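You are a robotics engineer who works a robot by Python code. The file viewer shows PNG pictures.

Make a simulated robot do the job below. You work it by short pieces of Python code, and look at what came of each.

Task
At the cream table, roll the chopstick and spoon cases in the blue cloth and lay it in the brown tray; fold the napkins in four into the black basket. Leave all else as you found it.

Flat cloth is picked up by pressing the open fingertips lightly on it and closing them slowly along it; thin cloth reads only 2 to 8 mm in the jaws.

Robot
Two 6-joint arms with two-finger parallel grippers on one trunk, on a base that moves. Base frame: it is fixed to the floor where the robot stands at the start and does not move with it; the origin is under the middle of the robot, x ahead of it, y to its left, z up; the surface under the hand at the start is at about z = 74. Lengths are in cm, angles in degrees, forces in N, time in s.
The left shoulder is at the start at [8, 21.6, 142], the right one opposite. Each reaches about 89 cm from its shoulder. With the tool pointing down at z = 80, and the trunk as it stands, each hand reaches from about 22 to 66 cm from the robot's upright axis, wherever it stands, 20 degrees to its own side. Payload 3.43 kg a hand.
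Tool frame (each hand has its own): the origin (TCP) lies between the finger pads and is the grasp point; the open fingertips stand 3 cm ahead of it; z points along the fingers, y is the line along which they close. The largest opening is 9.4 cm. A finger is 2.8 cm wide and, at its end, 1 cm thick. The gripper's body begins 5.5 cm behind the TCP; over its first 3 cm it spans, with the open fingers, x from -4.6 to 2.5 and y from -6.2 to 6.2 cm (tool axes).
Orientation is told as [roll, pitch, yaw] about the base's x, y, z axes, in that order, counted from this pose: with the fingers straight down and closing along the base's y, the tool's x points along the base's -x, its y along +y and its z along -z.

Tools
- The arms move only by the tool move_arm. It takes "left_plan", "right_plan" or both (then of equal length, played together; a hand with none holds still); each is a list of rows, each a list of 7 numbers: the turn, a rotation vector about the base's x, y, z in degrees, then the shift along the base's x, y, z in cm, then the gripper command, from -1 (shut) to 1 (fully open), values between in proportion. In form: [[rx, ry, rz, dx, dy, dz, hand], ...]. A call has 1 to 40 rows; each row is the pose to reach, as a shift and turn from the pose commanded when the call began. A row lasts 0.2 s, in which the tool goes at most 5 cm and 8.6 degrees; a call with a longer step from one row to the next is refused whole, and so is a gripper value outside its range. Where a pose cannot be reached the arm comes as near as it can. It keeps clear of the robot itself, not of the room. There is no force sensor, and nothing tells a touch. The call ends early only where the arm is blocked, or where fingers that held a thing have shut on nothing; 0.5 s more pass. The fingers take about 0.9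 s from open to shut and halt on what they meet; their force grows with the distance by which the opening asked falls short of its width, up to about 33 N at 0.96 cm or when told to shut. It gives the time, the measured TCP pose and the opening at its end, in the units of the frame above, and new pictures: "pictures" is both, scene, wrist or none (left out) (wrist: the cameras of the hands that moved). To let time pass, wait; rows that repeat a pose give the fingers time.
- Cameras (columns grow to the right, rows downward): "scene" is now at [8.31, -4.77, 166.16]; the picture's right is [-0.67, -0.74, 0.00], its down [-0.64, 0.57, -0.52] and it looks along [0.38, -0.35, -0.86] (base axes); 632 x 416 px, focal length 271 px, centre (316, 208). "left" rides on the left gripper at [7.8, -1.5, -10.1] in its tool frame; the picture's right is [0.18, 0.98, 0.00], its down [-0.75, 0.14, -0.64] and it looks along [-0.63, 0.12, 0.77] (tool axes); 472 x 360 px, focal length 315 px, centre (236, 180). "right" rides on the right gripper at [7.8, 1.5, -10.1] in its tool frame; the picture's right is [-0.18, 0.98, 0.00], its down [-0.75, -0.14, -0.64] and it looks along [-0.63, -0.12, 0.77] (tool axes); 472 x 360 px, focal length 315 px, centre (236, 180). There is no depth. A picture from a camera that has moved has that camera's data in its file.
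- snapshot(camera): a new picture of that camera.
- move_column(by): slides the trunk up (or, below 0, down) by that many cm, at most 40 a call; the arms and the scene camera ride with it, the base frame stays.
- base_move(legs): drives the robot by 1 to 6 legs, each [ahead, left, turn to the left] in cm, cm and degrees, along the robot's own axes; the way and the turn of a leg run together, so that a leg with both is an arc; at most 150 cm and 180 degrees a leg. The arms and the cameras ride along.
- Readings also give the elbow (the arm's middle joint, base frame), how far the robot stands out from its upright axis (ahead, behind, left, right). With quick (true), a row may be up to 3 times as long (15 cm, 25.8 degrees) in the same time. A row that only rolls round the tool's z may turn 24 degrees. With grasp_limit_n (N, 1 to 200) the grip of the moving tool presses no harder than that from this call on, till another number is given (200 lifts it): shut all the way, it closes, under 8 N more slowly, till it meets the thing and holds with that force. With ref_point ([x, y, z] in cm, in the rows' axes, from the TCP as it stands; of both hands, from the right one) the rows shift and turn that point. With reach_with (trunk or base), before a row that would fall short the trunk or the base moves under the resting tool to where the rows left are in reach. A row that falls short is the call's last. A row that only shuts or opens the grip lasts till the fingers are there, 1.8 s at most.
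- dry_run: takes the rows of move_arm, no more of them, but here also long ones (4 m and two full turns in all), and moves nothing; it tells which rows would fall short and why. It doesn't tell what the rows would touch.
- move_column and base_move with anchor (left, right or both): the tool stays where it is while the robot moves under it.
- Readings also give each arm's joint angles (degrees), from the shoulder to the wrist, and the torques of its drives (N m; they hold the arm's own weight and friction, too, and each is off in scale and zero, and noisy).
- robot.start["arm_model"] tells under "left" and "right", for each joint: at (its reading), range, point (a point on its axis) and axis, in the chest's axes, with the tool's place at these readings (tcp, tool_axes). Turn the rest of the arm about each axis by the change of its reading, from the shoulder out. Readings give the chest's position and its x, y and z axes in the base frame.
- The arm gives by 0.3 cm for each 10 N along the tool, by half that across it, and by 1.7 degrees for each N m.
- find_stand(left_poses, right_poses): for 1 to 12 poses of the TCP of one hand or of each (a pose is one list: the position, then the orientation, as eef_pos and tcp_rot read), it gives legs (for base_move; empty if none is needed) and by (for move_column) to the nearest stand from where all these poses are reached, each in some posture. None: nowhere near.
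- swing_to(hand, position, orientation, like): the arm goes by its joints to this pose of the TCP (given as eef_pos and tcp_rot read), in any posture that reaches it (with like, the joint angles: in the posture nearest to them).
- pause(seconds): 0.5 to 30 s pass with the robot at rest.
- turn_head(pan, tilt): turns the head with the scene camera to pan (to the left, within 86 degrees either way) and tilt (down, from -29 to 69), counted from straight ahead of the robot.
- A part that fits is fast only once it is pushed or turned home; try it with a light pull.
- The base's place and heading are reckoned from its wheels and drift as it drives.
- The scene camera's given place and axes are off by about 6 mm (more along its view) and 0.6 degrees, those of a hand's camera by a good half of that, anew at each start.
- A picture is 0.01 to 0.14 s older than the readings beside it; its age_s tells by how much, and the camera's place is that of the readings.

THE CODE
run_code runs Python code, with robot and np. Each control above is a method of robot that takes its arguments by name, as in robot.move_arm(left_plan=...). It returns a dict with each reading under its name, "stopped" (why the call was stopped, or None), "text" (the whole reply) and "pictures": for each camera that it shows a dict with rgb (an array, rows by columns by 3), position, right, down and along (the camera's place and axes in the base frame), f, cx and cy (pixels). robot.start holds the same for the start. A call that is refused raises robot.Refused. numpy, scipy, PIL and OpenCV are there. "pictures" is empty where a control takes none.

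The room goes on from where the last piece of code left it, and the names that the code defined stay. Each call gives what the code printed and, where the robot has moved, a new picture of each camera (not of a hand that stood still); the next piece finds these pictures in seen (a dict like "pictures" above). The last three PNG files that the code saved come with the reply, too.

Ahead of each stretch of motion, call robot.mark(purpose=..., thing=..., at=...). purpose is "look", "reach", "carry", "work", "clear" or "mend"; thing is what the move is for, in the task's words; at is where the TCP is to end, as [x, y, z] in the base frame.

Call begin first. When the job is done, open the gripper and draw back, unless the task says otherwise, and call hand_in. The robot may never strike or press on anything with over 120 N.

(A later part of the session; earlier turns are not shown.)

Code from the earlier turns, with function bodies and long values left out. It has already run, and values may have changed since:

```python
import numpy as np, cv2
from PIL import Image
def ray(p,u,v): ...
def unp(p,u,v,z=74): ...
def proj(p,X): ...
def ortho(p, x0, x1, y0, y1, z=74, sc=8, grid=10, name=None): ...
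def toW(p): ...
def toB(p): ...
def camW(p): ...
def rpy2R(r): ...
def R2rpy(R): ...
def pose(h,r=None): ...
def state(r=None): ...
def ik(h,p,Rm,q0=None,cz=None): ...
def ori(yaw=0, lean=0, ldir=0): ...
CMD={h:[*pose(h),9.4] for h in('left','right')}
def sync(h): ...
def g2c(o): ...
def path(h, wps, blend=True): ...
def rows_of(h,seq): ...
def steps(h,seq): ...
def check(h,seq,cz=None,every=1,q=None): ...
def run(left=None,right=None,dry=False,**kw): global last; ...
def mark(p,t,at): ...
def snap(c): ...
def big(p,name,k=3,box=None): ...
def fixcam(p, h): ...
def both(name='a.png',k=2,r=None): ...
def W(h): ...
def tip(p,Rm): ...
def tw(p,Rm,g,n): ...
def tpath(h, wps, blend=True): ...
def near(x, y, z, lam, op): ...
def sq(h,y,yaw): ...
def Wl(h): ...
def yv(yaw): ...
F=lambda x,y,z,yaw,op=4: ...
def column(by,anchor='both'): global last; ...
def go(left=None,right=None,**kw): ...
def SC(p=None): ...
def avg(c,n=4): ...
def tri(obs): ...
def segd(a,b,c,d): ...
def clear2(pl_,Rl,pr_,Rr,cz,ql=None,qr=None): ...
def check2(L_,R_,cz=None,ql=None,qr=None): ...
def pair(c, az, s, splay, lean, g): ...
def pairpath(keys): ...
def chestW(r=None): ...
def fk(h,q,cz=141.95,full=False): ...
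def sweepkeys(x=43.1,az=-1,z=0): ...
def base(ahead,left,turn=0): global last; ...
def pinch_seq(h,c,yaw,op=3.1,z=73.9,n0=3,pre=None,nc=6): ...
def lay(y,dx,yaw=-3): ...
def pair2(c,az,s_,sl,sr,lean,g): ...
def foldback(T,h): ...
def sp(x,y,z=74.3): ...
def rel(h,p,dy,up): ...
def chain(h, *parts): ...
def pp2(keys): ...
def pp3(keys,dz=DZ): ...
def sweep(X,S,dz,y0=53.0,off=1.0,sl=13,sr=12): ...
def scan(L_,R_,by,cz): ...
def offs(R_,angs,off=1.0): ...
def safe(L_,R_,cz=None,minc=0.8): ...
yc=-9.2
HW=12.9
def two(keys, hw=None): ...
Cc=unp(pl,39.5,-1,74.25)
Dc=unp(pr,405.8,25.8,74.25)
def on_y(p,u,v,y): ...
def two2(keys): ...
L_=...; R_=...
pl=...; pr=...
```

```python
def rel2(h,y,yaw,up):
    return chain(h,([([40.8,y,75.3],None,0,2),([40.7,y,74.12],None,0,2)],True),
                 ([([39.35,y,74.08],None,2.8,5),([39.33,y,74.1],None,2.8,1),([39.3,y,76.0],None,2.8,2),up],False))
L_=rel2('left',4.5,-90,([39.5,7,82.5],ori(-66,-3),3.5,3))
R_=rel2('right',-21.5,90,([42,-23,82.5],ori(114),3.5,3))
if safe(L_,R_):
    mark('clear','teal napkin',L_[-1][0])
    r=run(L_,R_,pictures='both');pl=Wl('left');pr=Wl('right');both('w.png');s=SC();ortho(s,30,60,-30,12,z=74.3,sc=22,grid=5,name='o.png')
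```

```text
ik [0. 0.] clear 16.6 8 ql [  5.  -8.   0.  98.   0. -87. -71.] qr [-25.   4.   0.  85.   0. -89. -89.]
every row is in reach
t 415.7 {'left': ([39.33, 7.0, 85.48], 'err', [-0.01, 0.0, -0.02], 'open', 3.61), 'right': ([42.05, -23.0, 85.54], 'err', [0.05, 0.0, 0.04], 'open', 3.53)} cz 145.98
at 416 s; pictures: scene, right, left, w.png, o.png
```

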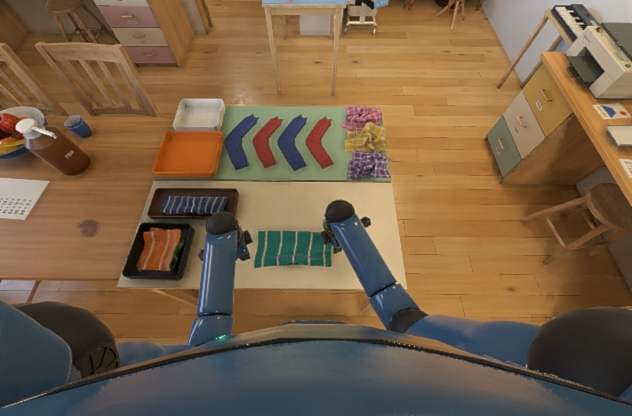

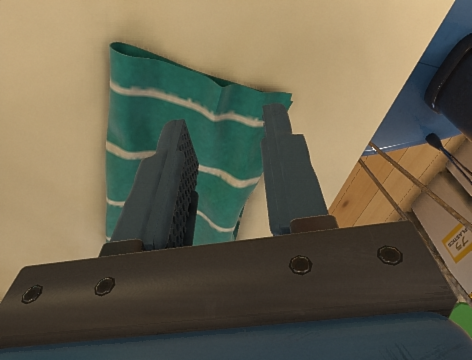

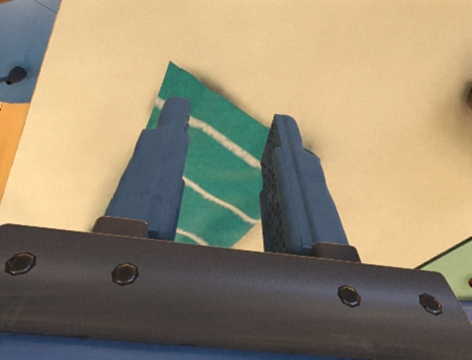

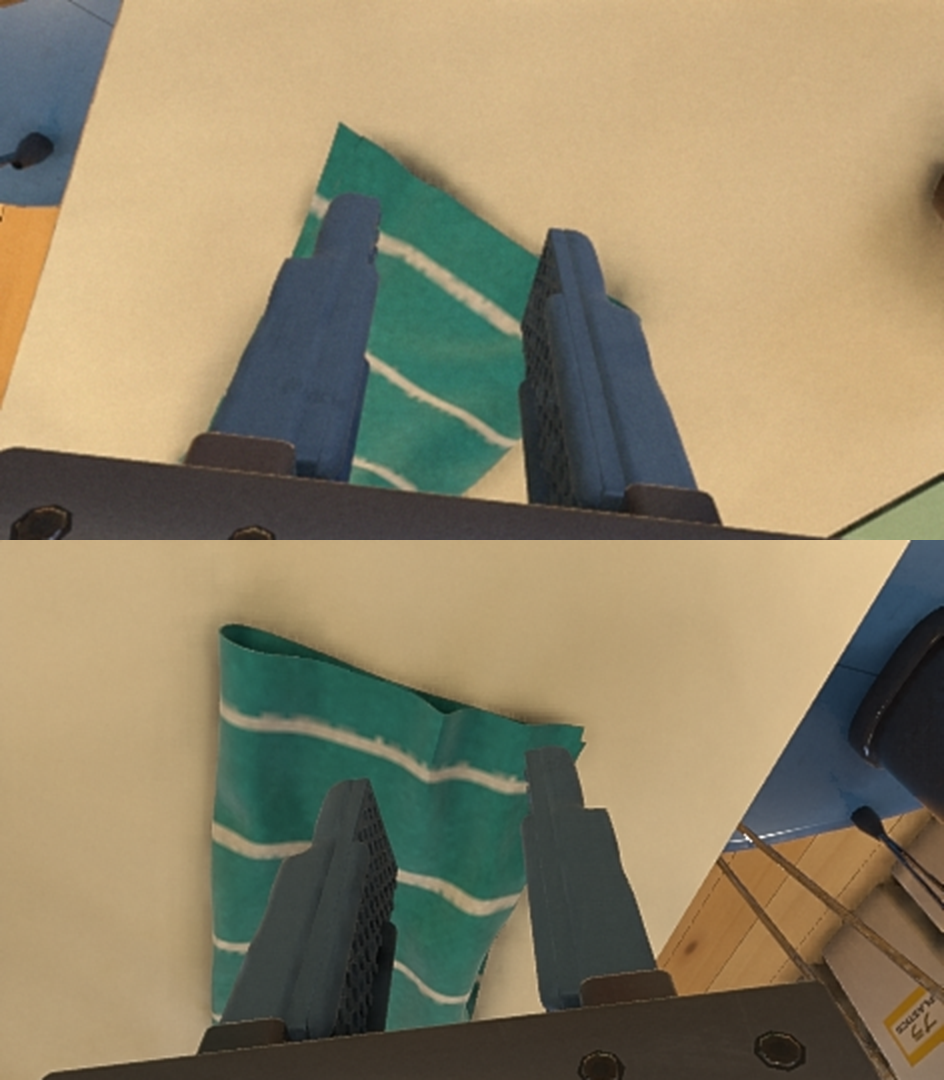

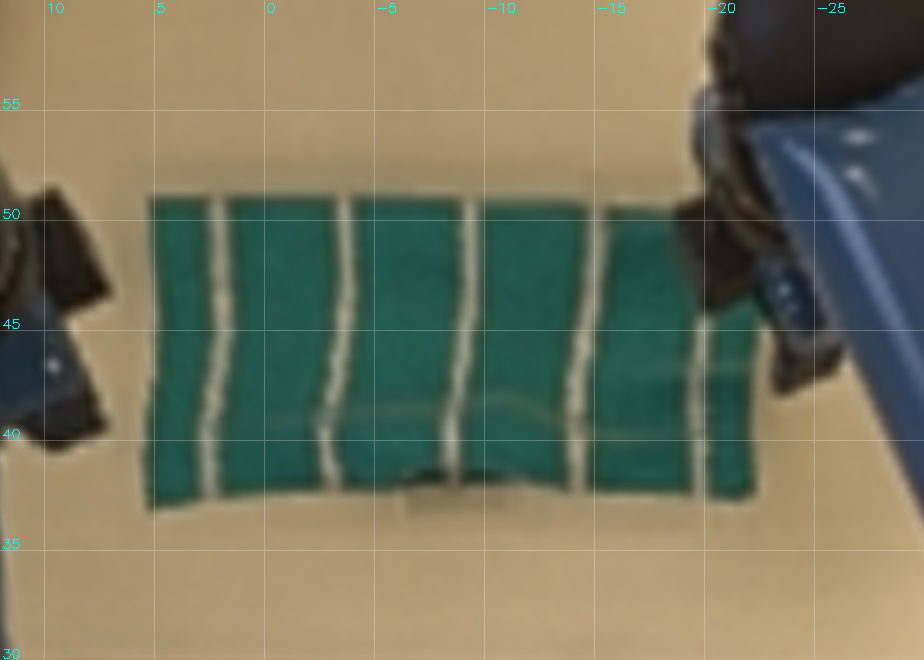

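```python
az=-3;cc=np.array([43.7,-8.75]);S=8.0;SL,SR=16,10;OP=4.0
a,b=pair2([*cc,86.0],az,S,SL,SR,0,OP)
L_=path('left',[(a[0]+[-1.5,7,0],ori(-34,-10),OP,5),(a[0],a[1],OP,6)])
R_=path('right',[(b[0]+[0.5,-6,0],ori(148,5),OP,5),(b[0],b[1],OP,6)])
print(steps('left',L_),steps('right',R_))
a2,b2=pair2([*cc,74.1],az,S,SL,SR,0,OP)
print([np.round(v,1) for v in clear2(a2[0],a2[1],b2[0],b2[1],137.1,[-20,20,0,90,0,-90,0],[-30,30,0,60,0,-90,-140])])
if safe(L_,R_):
    mark('reach','teal napkin',a2[0])
    r=run(L_,R_)
    column(-8.9,anchor=None)
    state()
    pl=W('left');pr=W('right')
    Image.fromarray(np.hstack([pl['rgb'][:270],pr['rgb'][:270]])).resize((1888,540),Image.LANCZOS).save('w.png')
    ortho(pl,34,54,-19,1,z=74.5,sc=36,grid=1,name='ol.png');ortho(pr,34,54,-19,1,z=74.8,sc=36,grid=1,name='or.png')
```

```text
(np.float64(2.24), np.float64(6.5)) (np.float64(2.88), np.float64(6.9))
[array([-26. , -11.3,   0. , 100.4,  -6.5, -74.5,  24.2]), np.float64(0.0), array([ -34.2,   34.4,    0. ,   40.1,    6.1,  -82.6, -144.3]), np.float64(0.0), np.float64(3.5)]
ik [0. 0.] clear 2.7 10 ql [-26. -12.   0. 106.  -6. -80.  24.] qr [ -34.   32.    0.   51.    6.  -90. -143.]
every row is in reach
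t 418.4 {'left': ([38.88, -8.55, 88.93], 'err', [0.0, -0.05, 0.05], 'open', 3.91), 'right': ([48.29, -8.95, 89.05], 'err', [0.08, 0.03, 0.1], 'open', 3.84)} cz 145.98
column [4.64, -48.78, 137.05] None [array([-0.07,  0.04, -8.85]), array([ 0.02,  0.01, -8.79])]
left [38.81 -8.46 80.03] [ -0.1 -15.9  -3.1] open 3.91 q [-25.9, -11.7, 0.0, 106.4, -6.1, -80.1, 23.3]
right [48.23 -8.98 80.16] [ 1.000e-01 -1.030e+01  1.771e+02] open 3.84 q [-34.1, 31.9, 0.0, 50.5, 6.1, -90.7, -143.6]
chest [ -0.24 -17.24 137.05] t 420.0 stopped None
at 420 s; pictures: scene, right, left, w.png, ol.png, or.png
```

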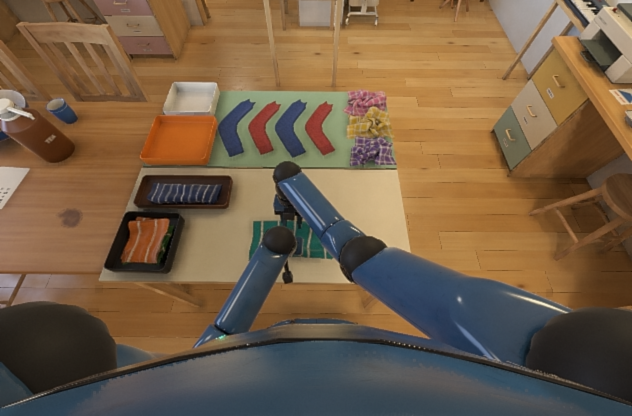

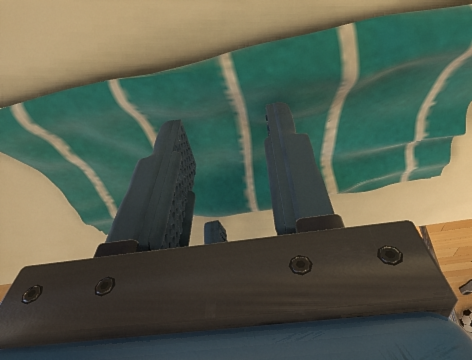

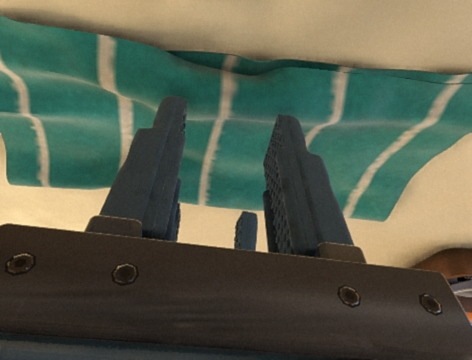

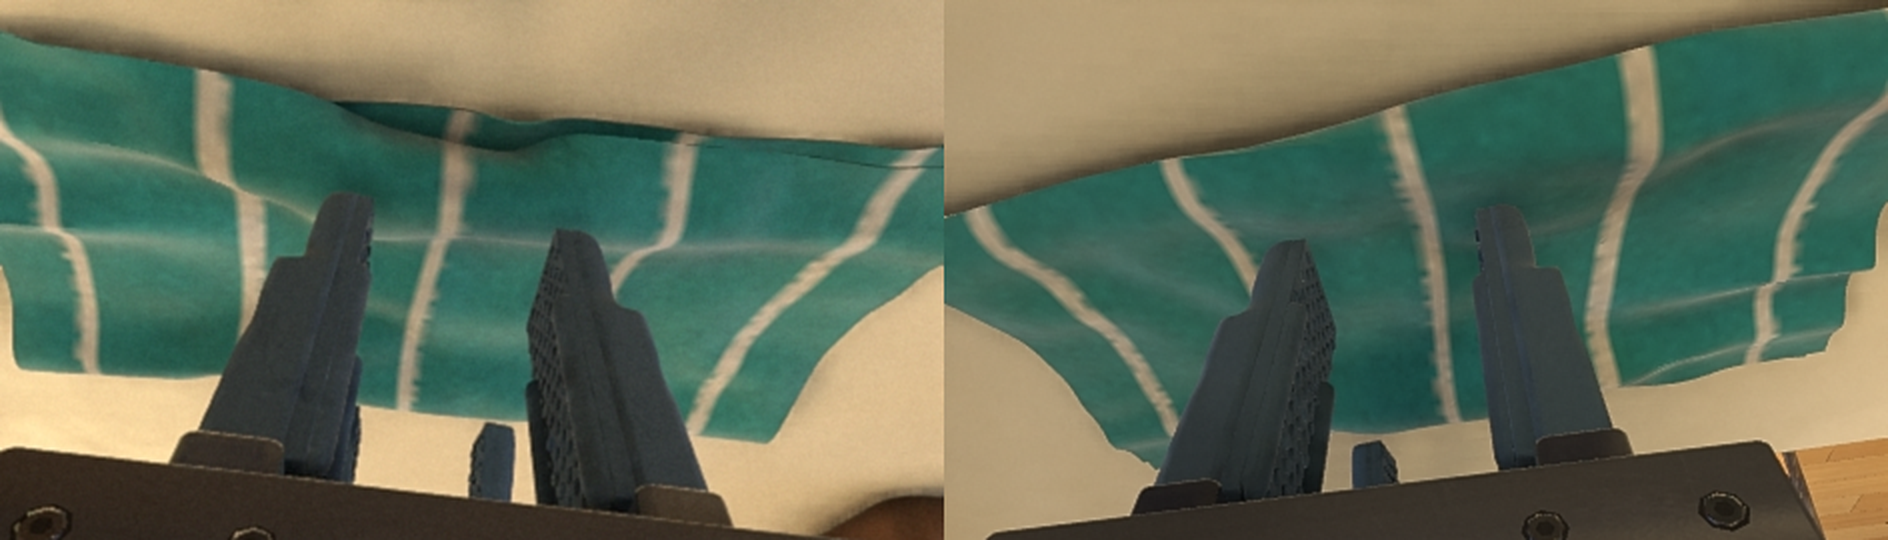

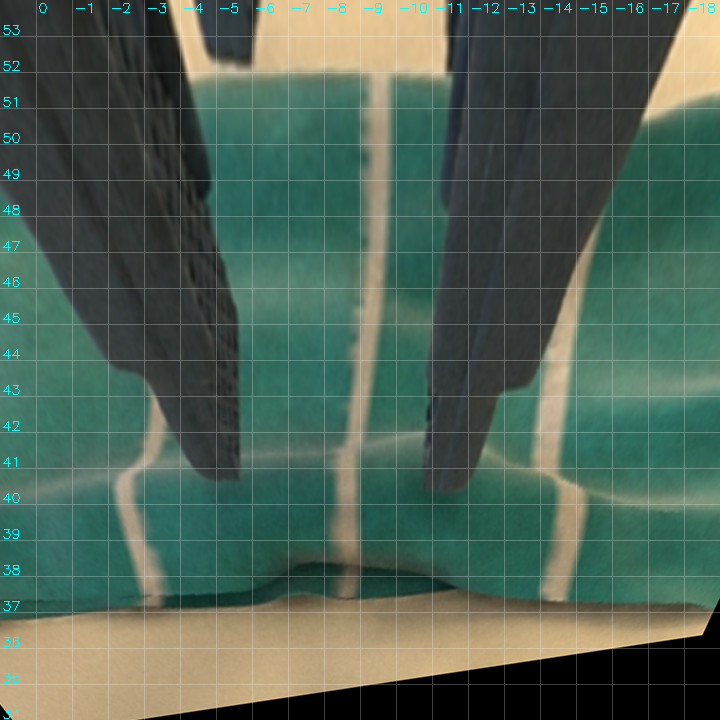

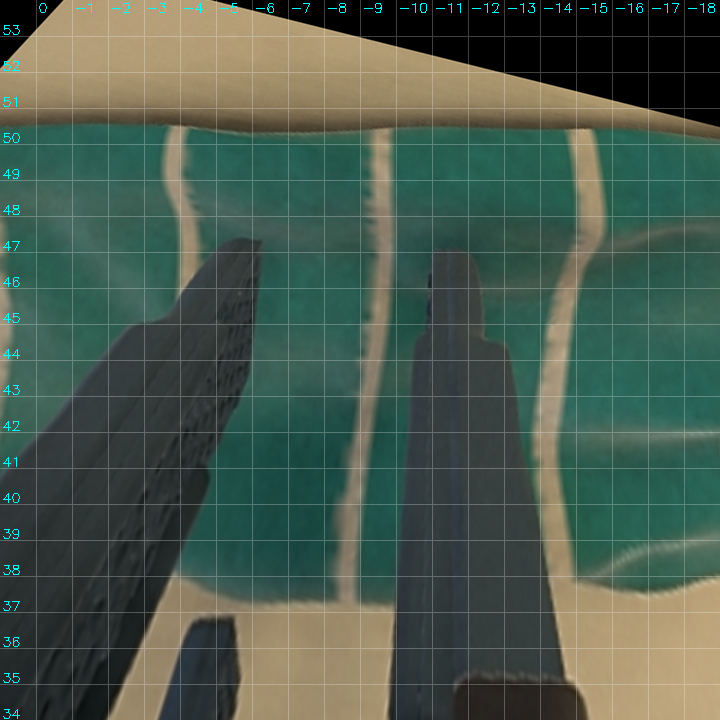

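```python
az=-4;cc=np.array([43.95,-8.8]);S=7.7
def two_z(zl,zr,g):
    a,_=pair2([*cc,zl],az,S,SL,SR,0,g);_,b=pair2([*cc,zr],az,S,SL,SR,0,g);return a,b
a1,b1=two_z(75.6,75.5,3.9);a2,b2=two_z(74.25,74.12,3.9)
L_=path('left',[(a1[0],a1[1],3.9,2),(a2[0],a2[1],3.9,2)]);R_=path('right',[(b1[0],b1[1],3.9,2),(b2[0],b2[1],3.9,2)])
for k in range(1,8):
    a,b=two_z(74.25-.003*k,74.12-.003*k,3.9*(1-k/7));L_.append(a);R_.append(b)
if safe(L_,R_):
    mark('reach','teal napkin',L_[-1][0])
    r=run(L_,R_,pictures='wrist');both('w.png')
```

```text
ik [0. 0.] clear 2.9 0 ql [-25. -11.   0. 100.  -6. -75.  22.] qr [ -34.   34.    0.   40.    6.  -83. -144.]
every row is in reach
t 429.0 {'left': ([39.36, -8.57, 77.41], 'err', [0.08, -0.1, 0.3], 'open', 0.19), 'right': ([48.37, -8.99, 77.34], 'err', [0.06, 0.12, 0.29], 'open', 0.72)} cz 137.05
at 429 s; pictures: scene, right, left, w.png
```

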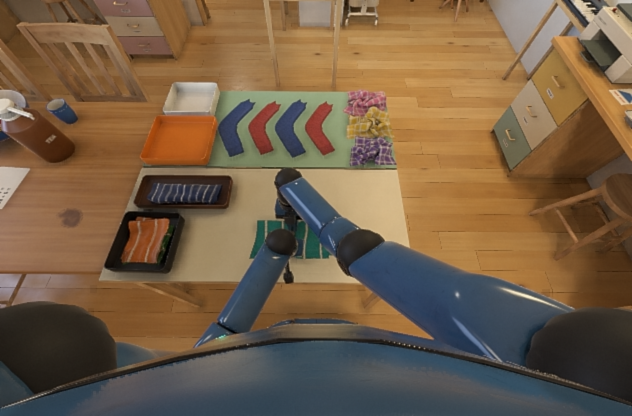

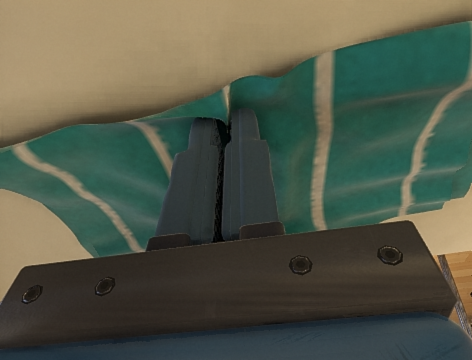

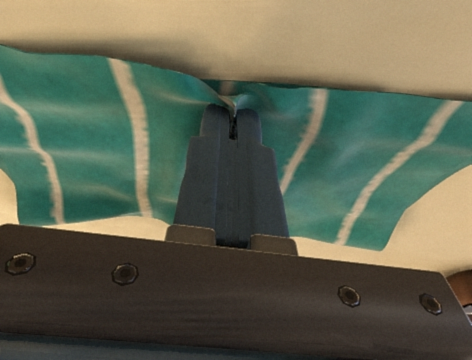

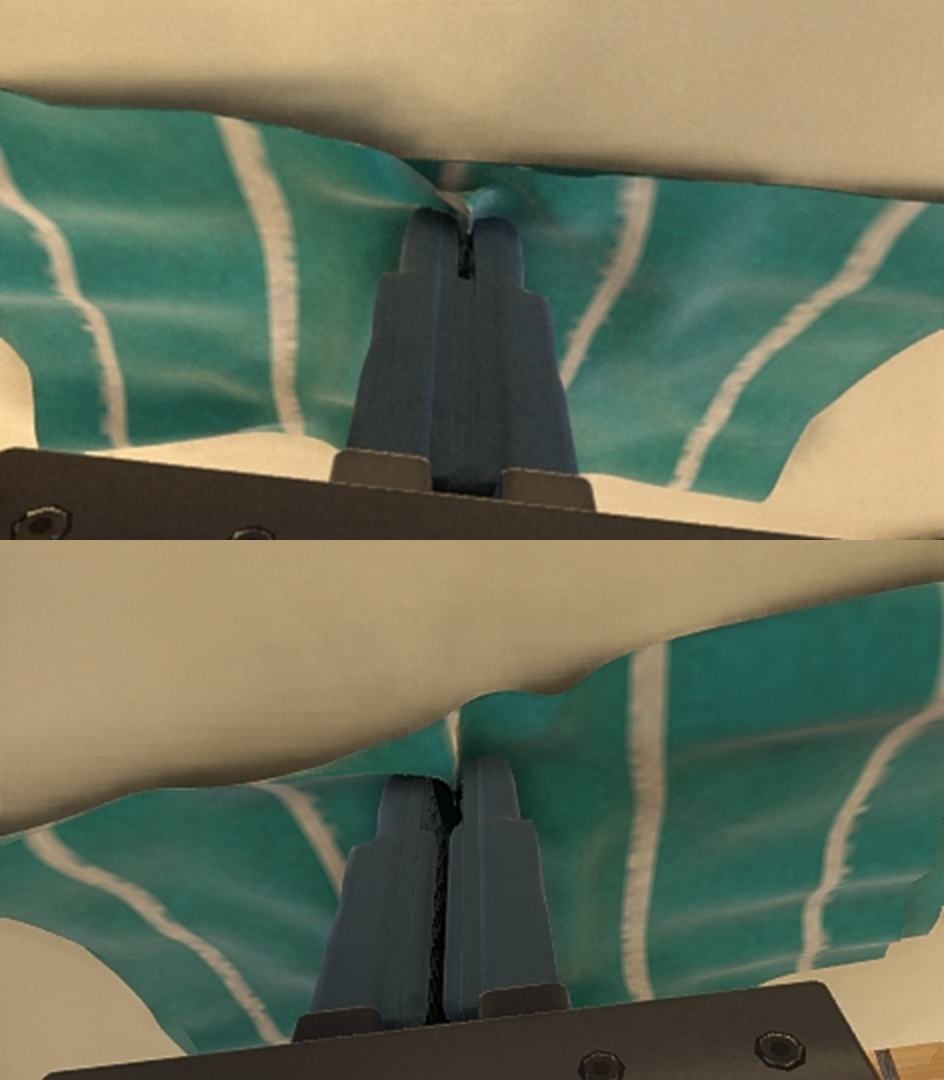

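```python
pl=Wl('left');pr=Wl('right');s=SC()
def enh(p,box,k,name,g=.7):
    im=(255*(p['rgb'][box[1]:box[3],box[0]:box[2]]/255.)**g).astype('uint8')
    Image.fromarray(im).resize((int(im.shape[1]*k),int(im.shape[0]*k)),Image.LANCZOS).save(name)
enh(avg('left',4) if False else pl,(130,40,350,170),7,'a.png');enh(pr,(120,40,340,180),7,'b.png')
ortho(s,30,60,-30,12,z=74.3,sc=22,grid=5,name='o.png')
```

```text
at 429 s; pictures: a.png, b.png, o.png
```

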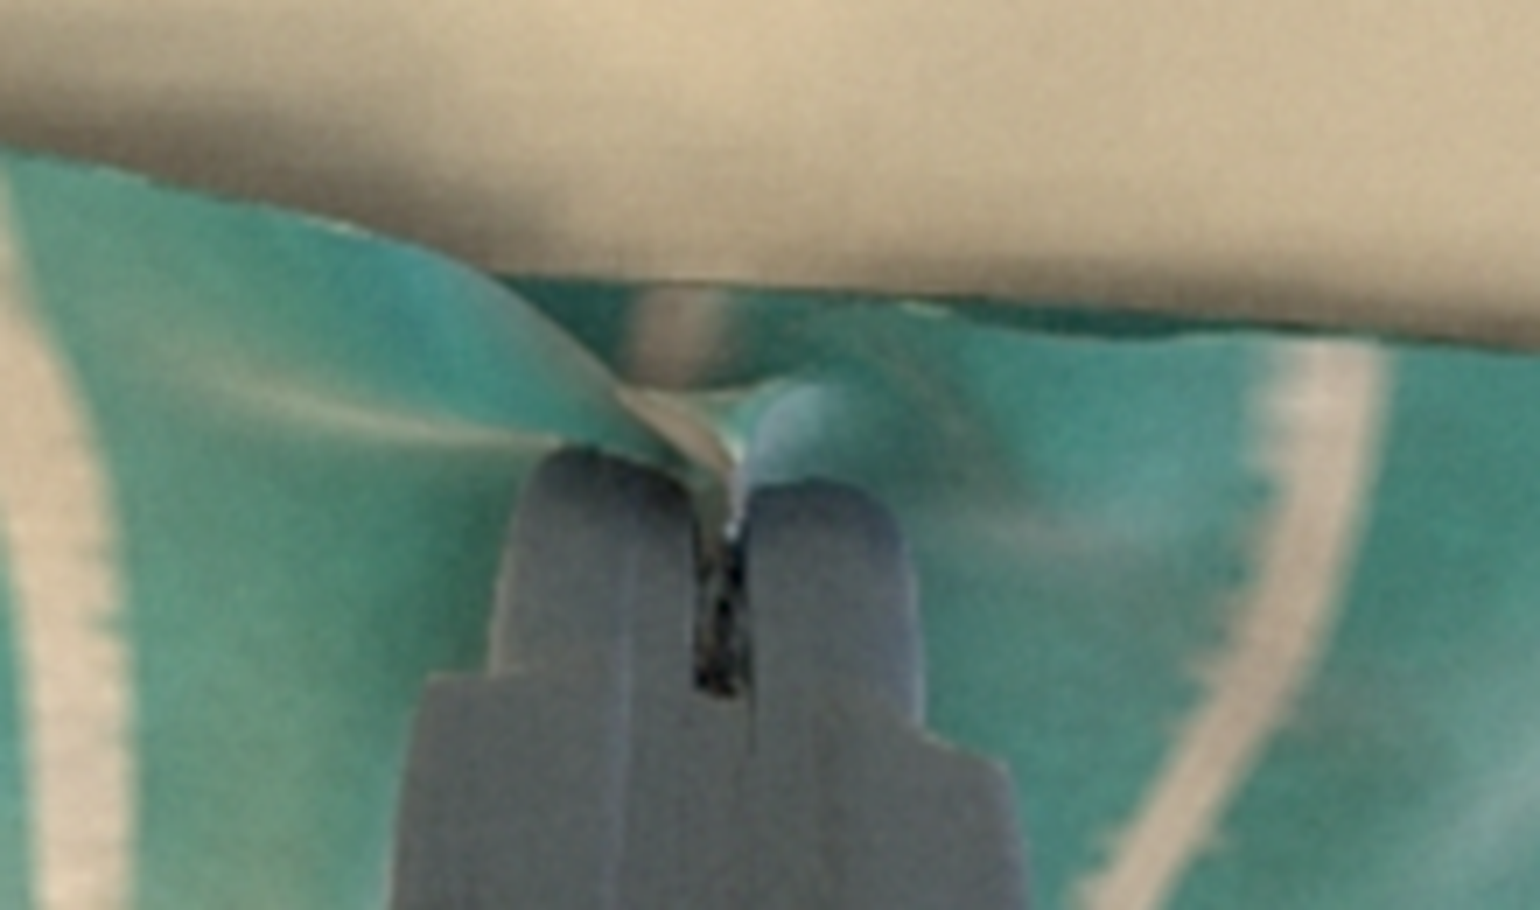

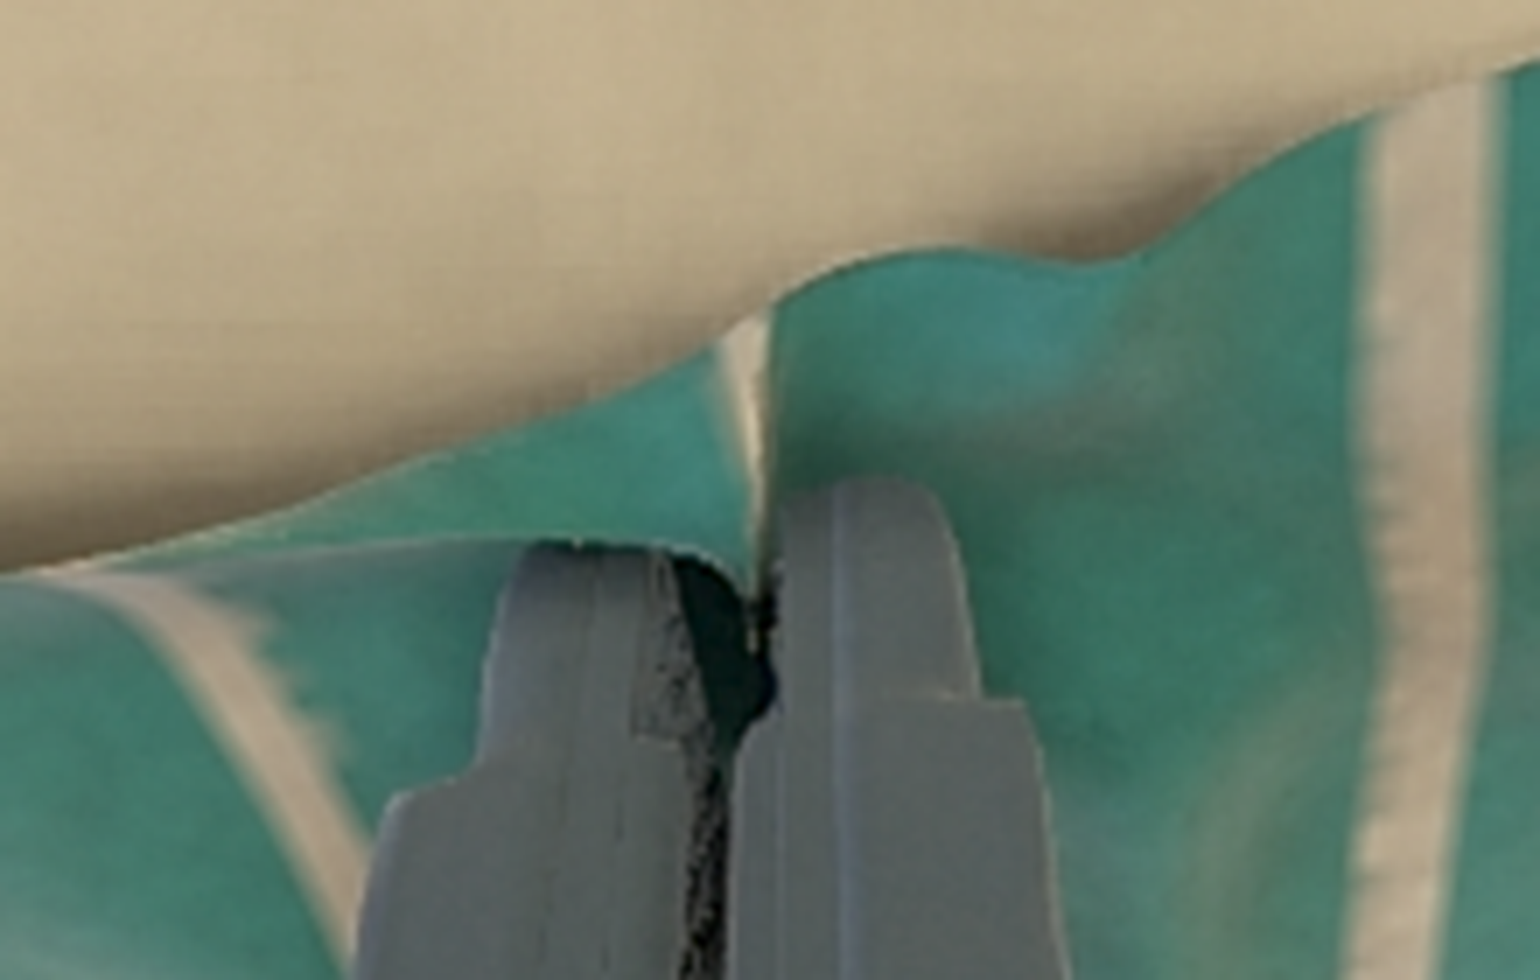

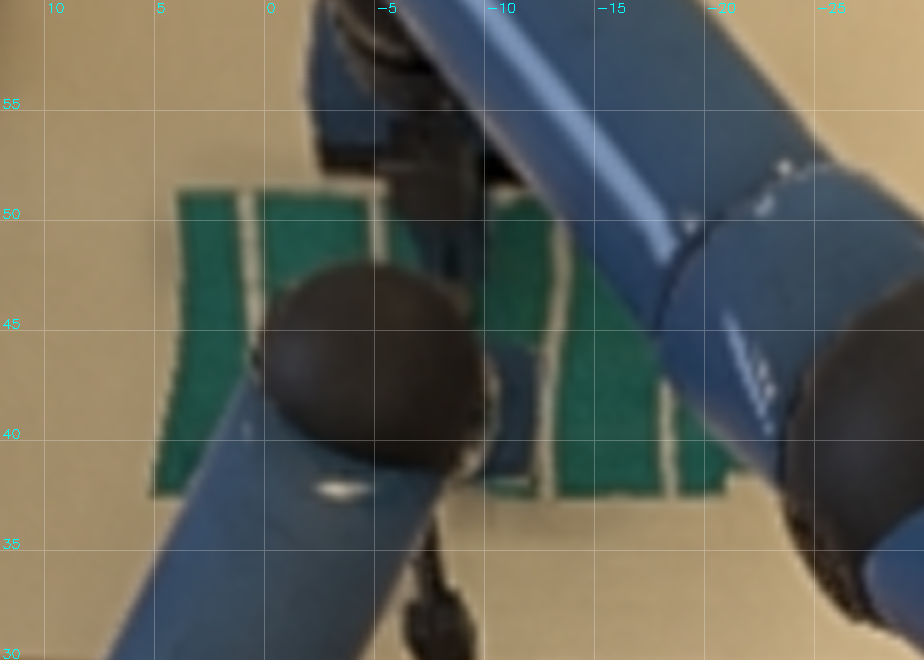

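```python
Rl=CMD['left'][1];Rr=CMD['right'][1]
tl=CMD['left'][0]+3*Rl[:,2];tr=CMD['right'][0]+3*Rr[:,2];print(tl,tr)
L_=chain('left',([(tl+[0,0,.2],None,3.0,4),(tl+[-.3,0,2.0],None,4.6,3),(tl+[-.5,0,3.0],None,4.6,3)],False))
R_=chain('right',([(tr+[0,0,.15],None,0,4),(tr+[0,0,1.2],None,0,3),(tr+[0,0,3.8],None,0,3)],False))
if safe(L_,R_):
    mark('mend','teal napkin',R_[-1][0])
    r=run(L_,R_,pictures='both');pl=Wl('left');pr=Wl('right');both('w.png');s=SC();ortho(s,30,60,-30,12,z=74.3,sc=22,grid=5,name='o.png')
```

```text
[40.10937841 -8.53143758 74.229     ] [47.79062159 -9.06856242 74.099     ]
ik [0. 0.] clear 3.0 6 ql [-26. -12.   0. 107.  -6. -80.  22.] qr [ -34.   31.    0.   52.    6.  -92. -143.]
every row is in reach
t 433.9 {'left': ([38.79, -8.5, 80.08], 'err', [0.0, -0.02, -0.03], 'open', 4.6), 'right': ([48.32, -9.09, 80.86], 'err', [0.01, 0.01, 0.01], 'open', 0.19)} cz 137.05
at 434 s; pictures: scene, right, left, w.png, o.png
```

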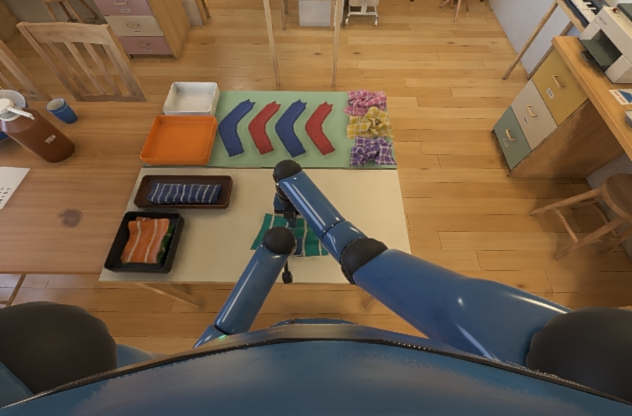

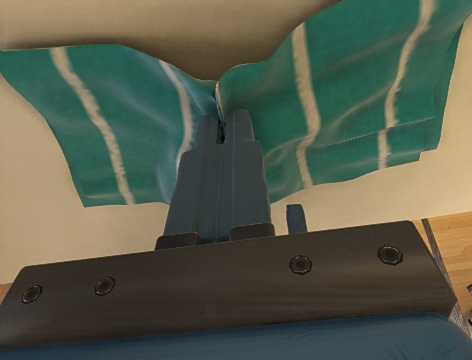

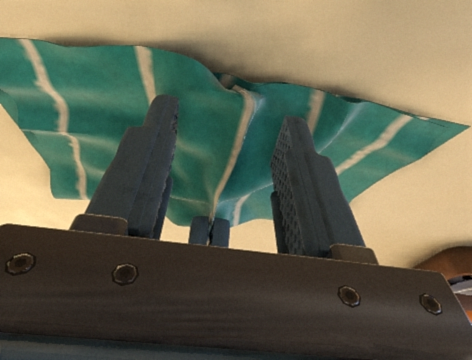

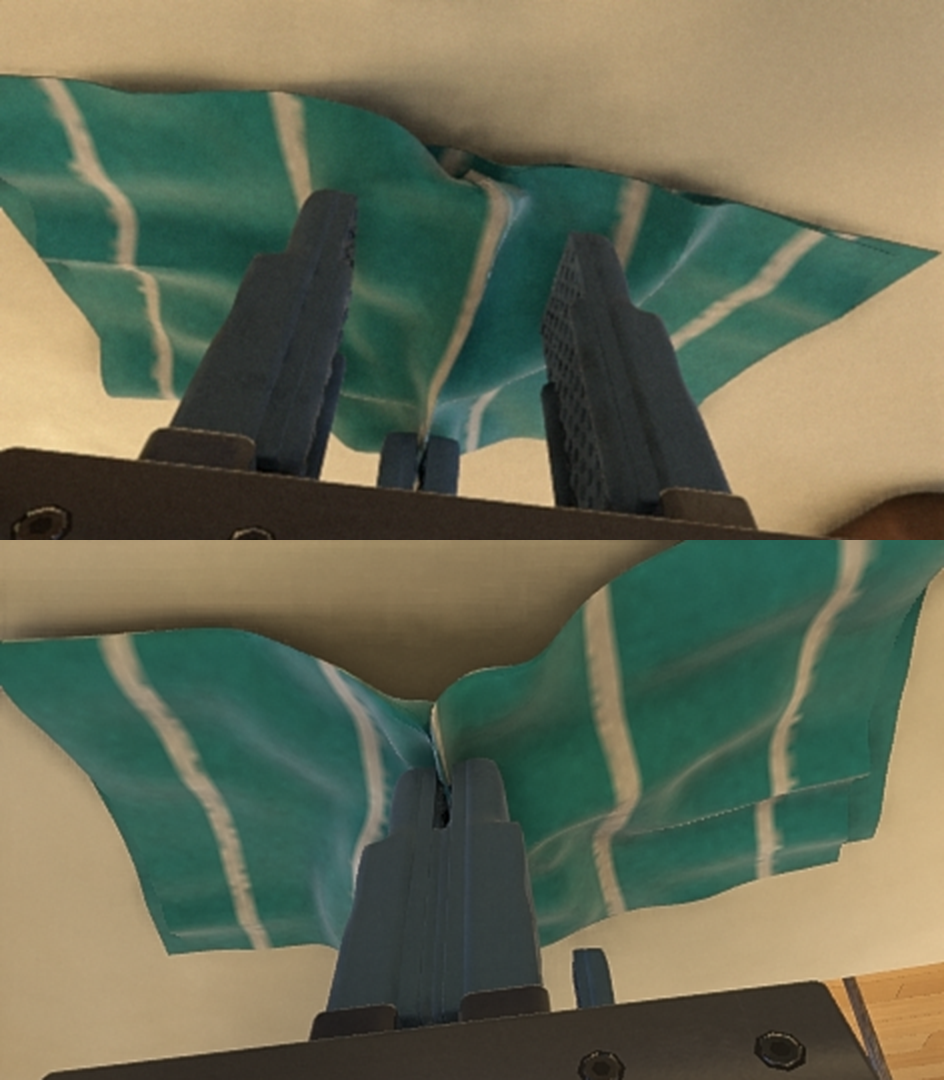

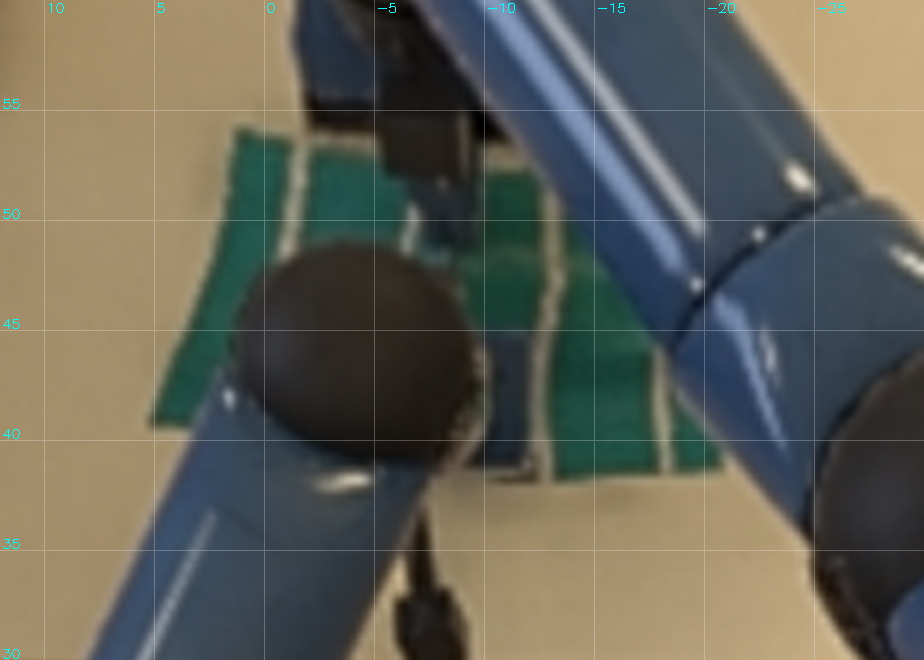

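```python
enh(avg('left',4),(100,30,380,170),5.5,'a.png',.7) if False else None
ims=[W('left') for i in range(4)];pl=dict(ims[0]);pl['rgb']=np.mean([p['rgb'] for p in ims],0).astype('uint8')
enh(pl,(110,30,370,150),6,'a.png',.7)
o=ortho(pl,34,50,-18,2,z=74.3,sc=50,grid=1);Image.fromarray((255*(o/255.)**.75).astype('uint8')).save('ol.png')
```

```text
at 434 s; pictures: a.png, ol.png
```

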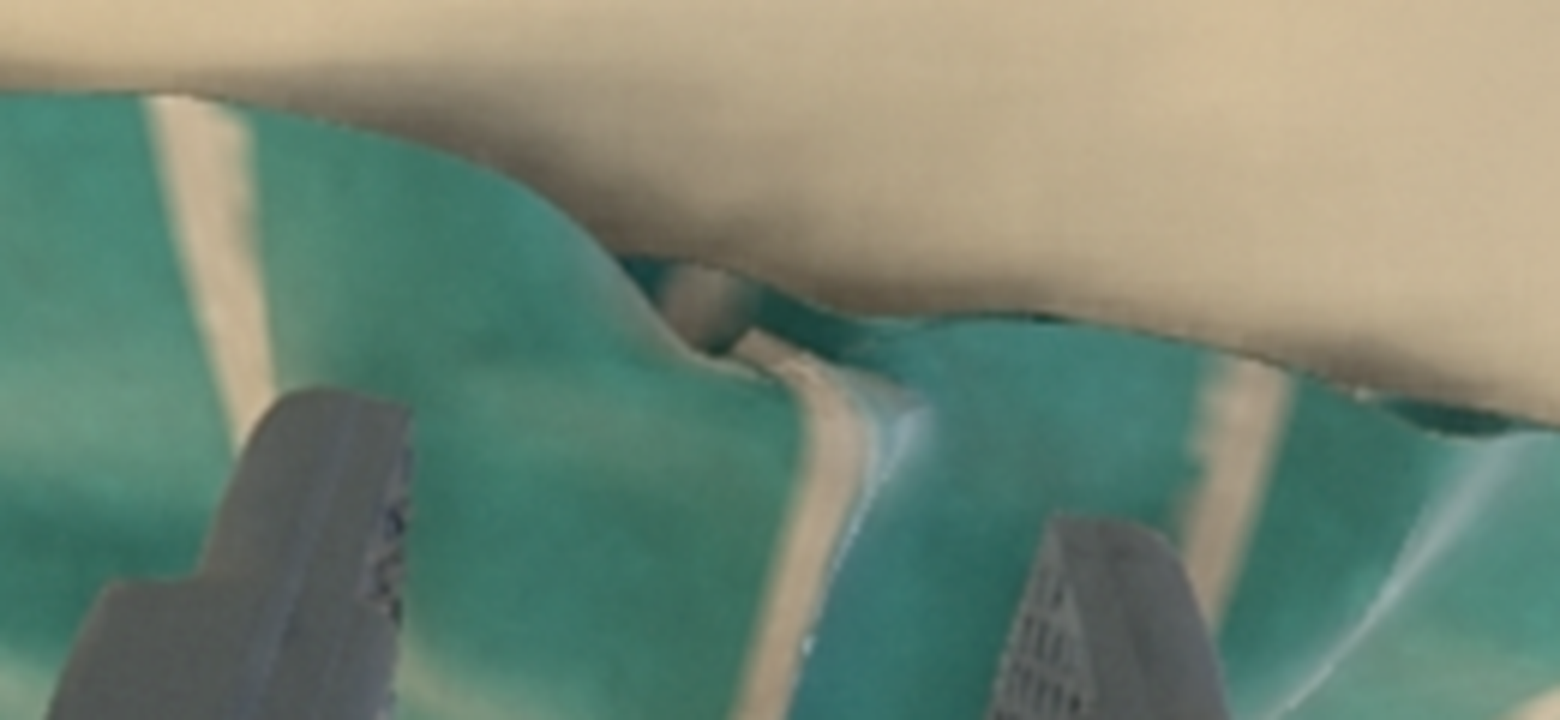

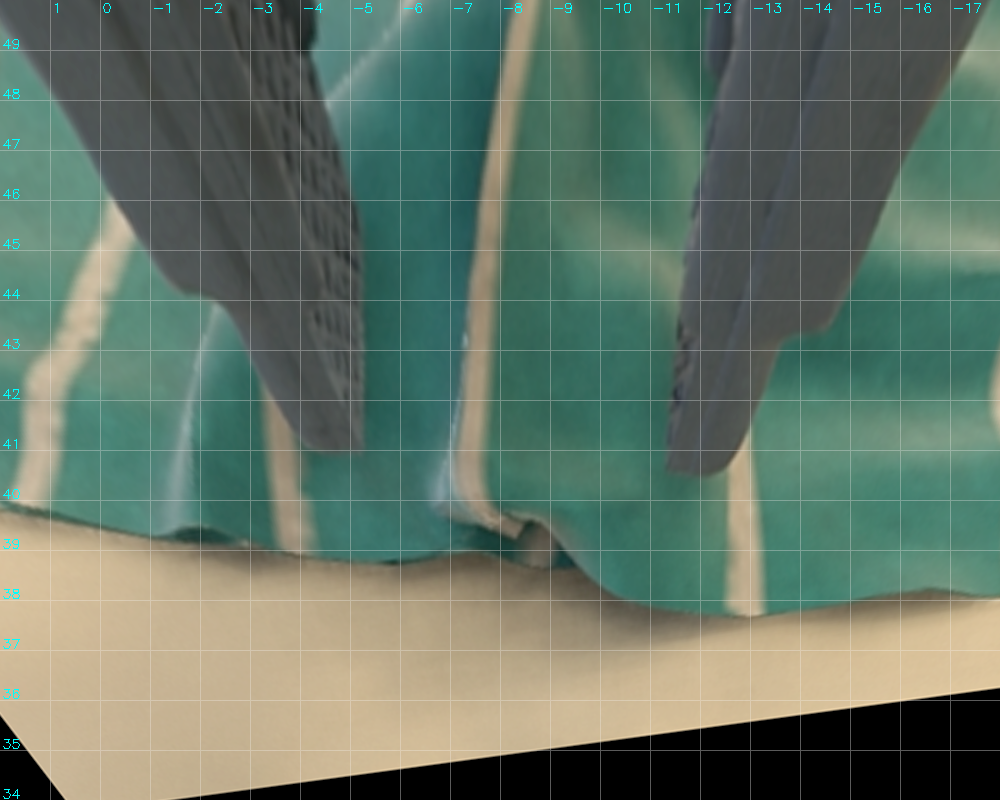

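```python
Rl=ori(-4,14,176)
cN=np.array([40.8,-8.55]);OPN=5.0;zN=74.02
L_=tpath('left',[([*cN,75.7],Rl,OPN,2),([*cN,zN],Rl,OPN,2)])
p=L_[-1][0]
L_+=[(p-[0,0,.003*k],Rl,OPN*(1-k/8)) for k in range(1,9)]
if safe(L_,[CMD['right']]):
    mark('mend','teal napkin',L_[-1][0])
    r=run(left=L_,pictures='wrist');pl=Wl('left');pr=W('right');s=SC()
    enh(pl,(110,30,370,150),6,'a.png',.7);big(pr,'b.png',3,(0,0,472,250));ortho(s,30,60,-30,12,z=74.3,sc=22,grid=5,name='o.png')
```

```text
ik [0. 0.] clear 2.4 1 ql [-24.  -9.   0.  98.  -5. -77.  21.] qr [ -34.   31.    0.   53.    6.  -92. -143.]
every row is in reach
t 437.0 {'left': ([40.15, -8.59, 77.41], 'err', [0.07, -0.09, 0.5], 'open', 0.38)} cz 137.05
at 437 s; pictures: scene, left, a.png, b.png, o.png
```

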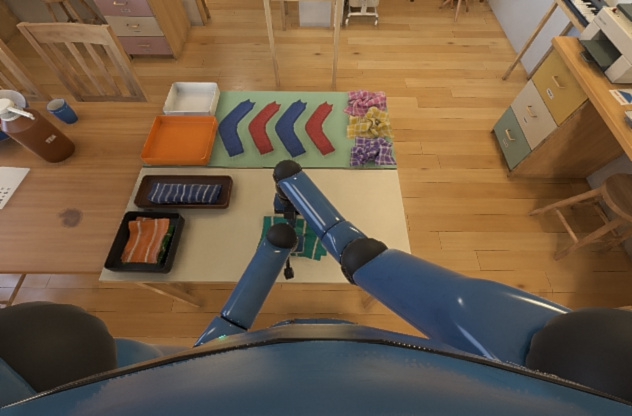

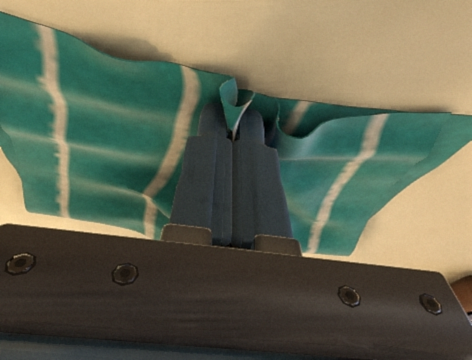

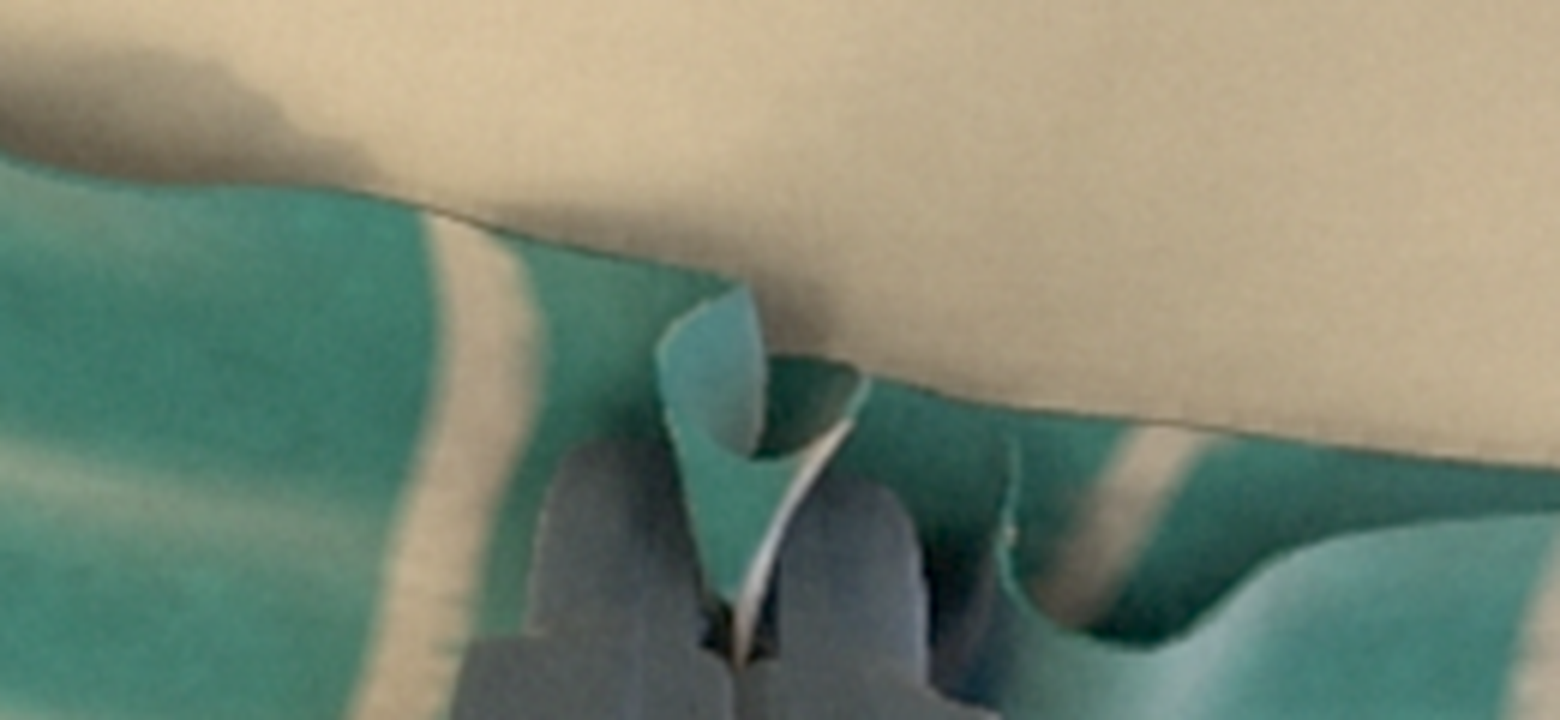

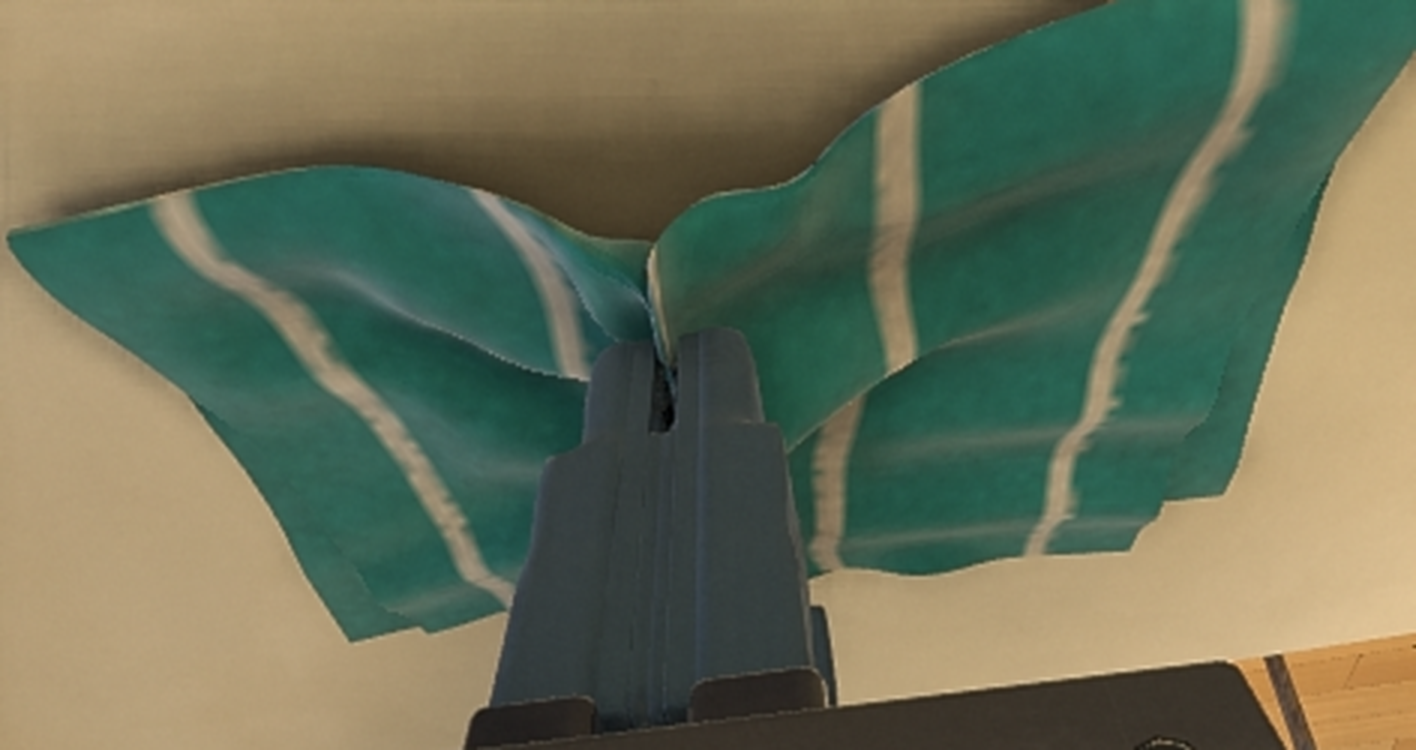

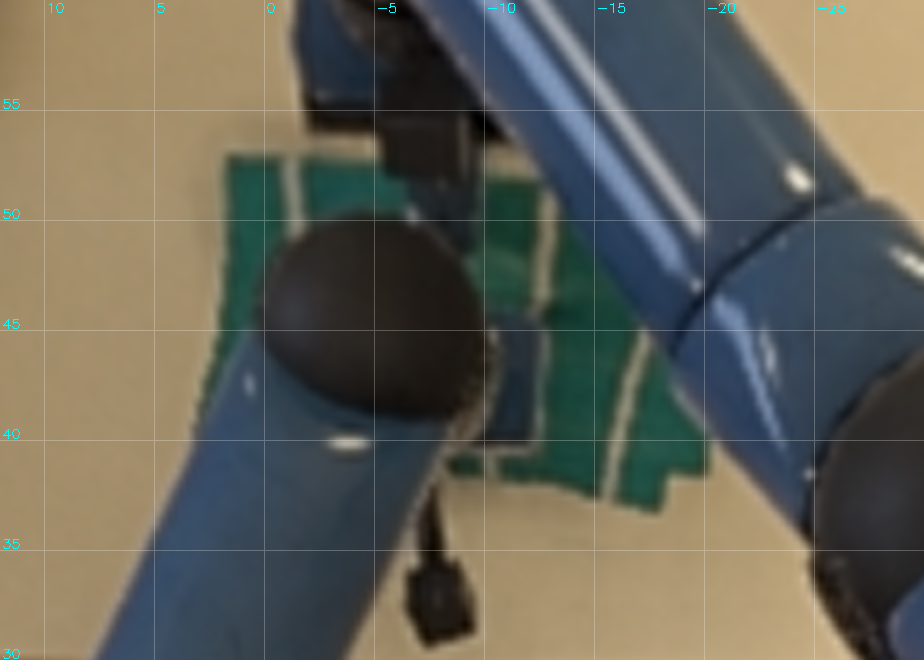

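```python
az=-4;S=7.6
L1,R1=pp2([([44.0,-8.8,77.9],az,S,15,10,0,0,0),([44.0,-8.8,77.91],az,S,15,10,0,0,1),([43.8,-8.5,81.5],-3,S,15,11,0,0,3)])
L0=path('left',[(CMD['left'][0]+[0,0,.6],None,0,1),(L1[0][0],L1[0][1],0,3)])
L_=L0[:-1]+L1;R_=[CMD['right']]*3+R1
if safe(L_,R_):
    mark('work','teal napkin',L_[-1][0])
    r=run(L_,R_,pictures='both');pl=Wl('left');pr=Wl('right');both('w.png');enh(pl,(80,0,400,180),5,'a.png',.7)
```

```text
ik [0. 0.] clear 1.9 6 ql [-25. -10.   0. 113.  -6. -89.  22.] qr [ -34.   31.    0.   60.    7.  -99. -143.]
every row is in reach
t 438.9 {'left': ([39.26, -8.25, 84.35], 'err', [0.03, 0.01, -0.05], 'open', 0.27), 'right': ([48.14, -8.65, 84.47], 'err', [-0.03, 0.08, 0.03], 'open', 0.19)} cz 137.05
at 439 s; pictures: scene, right, left, w.png, a.png
```

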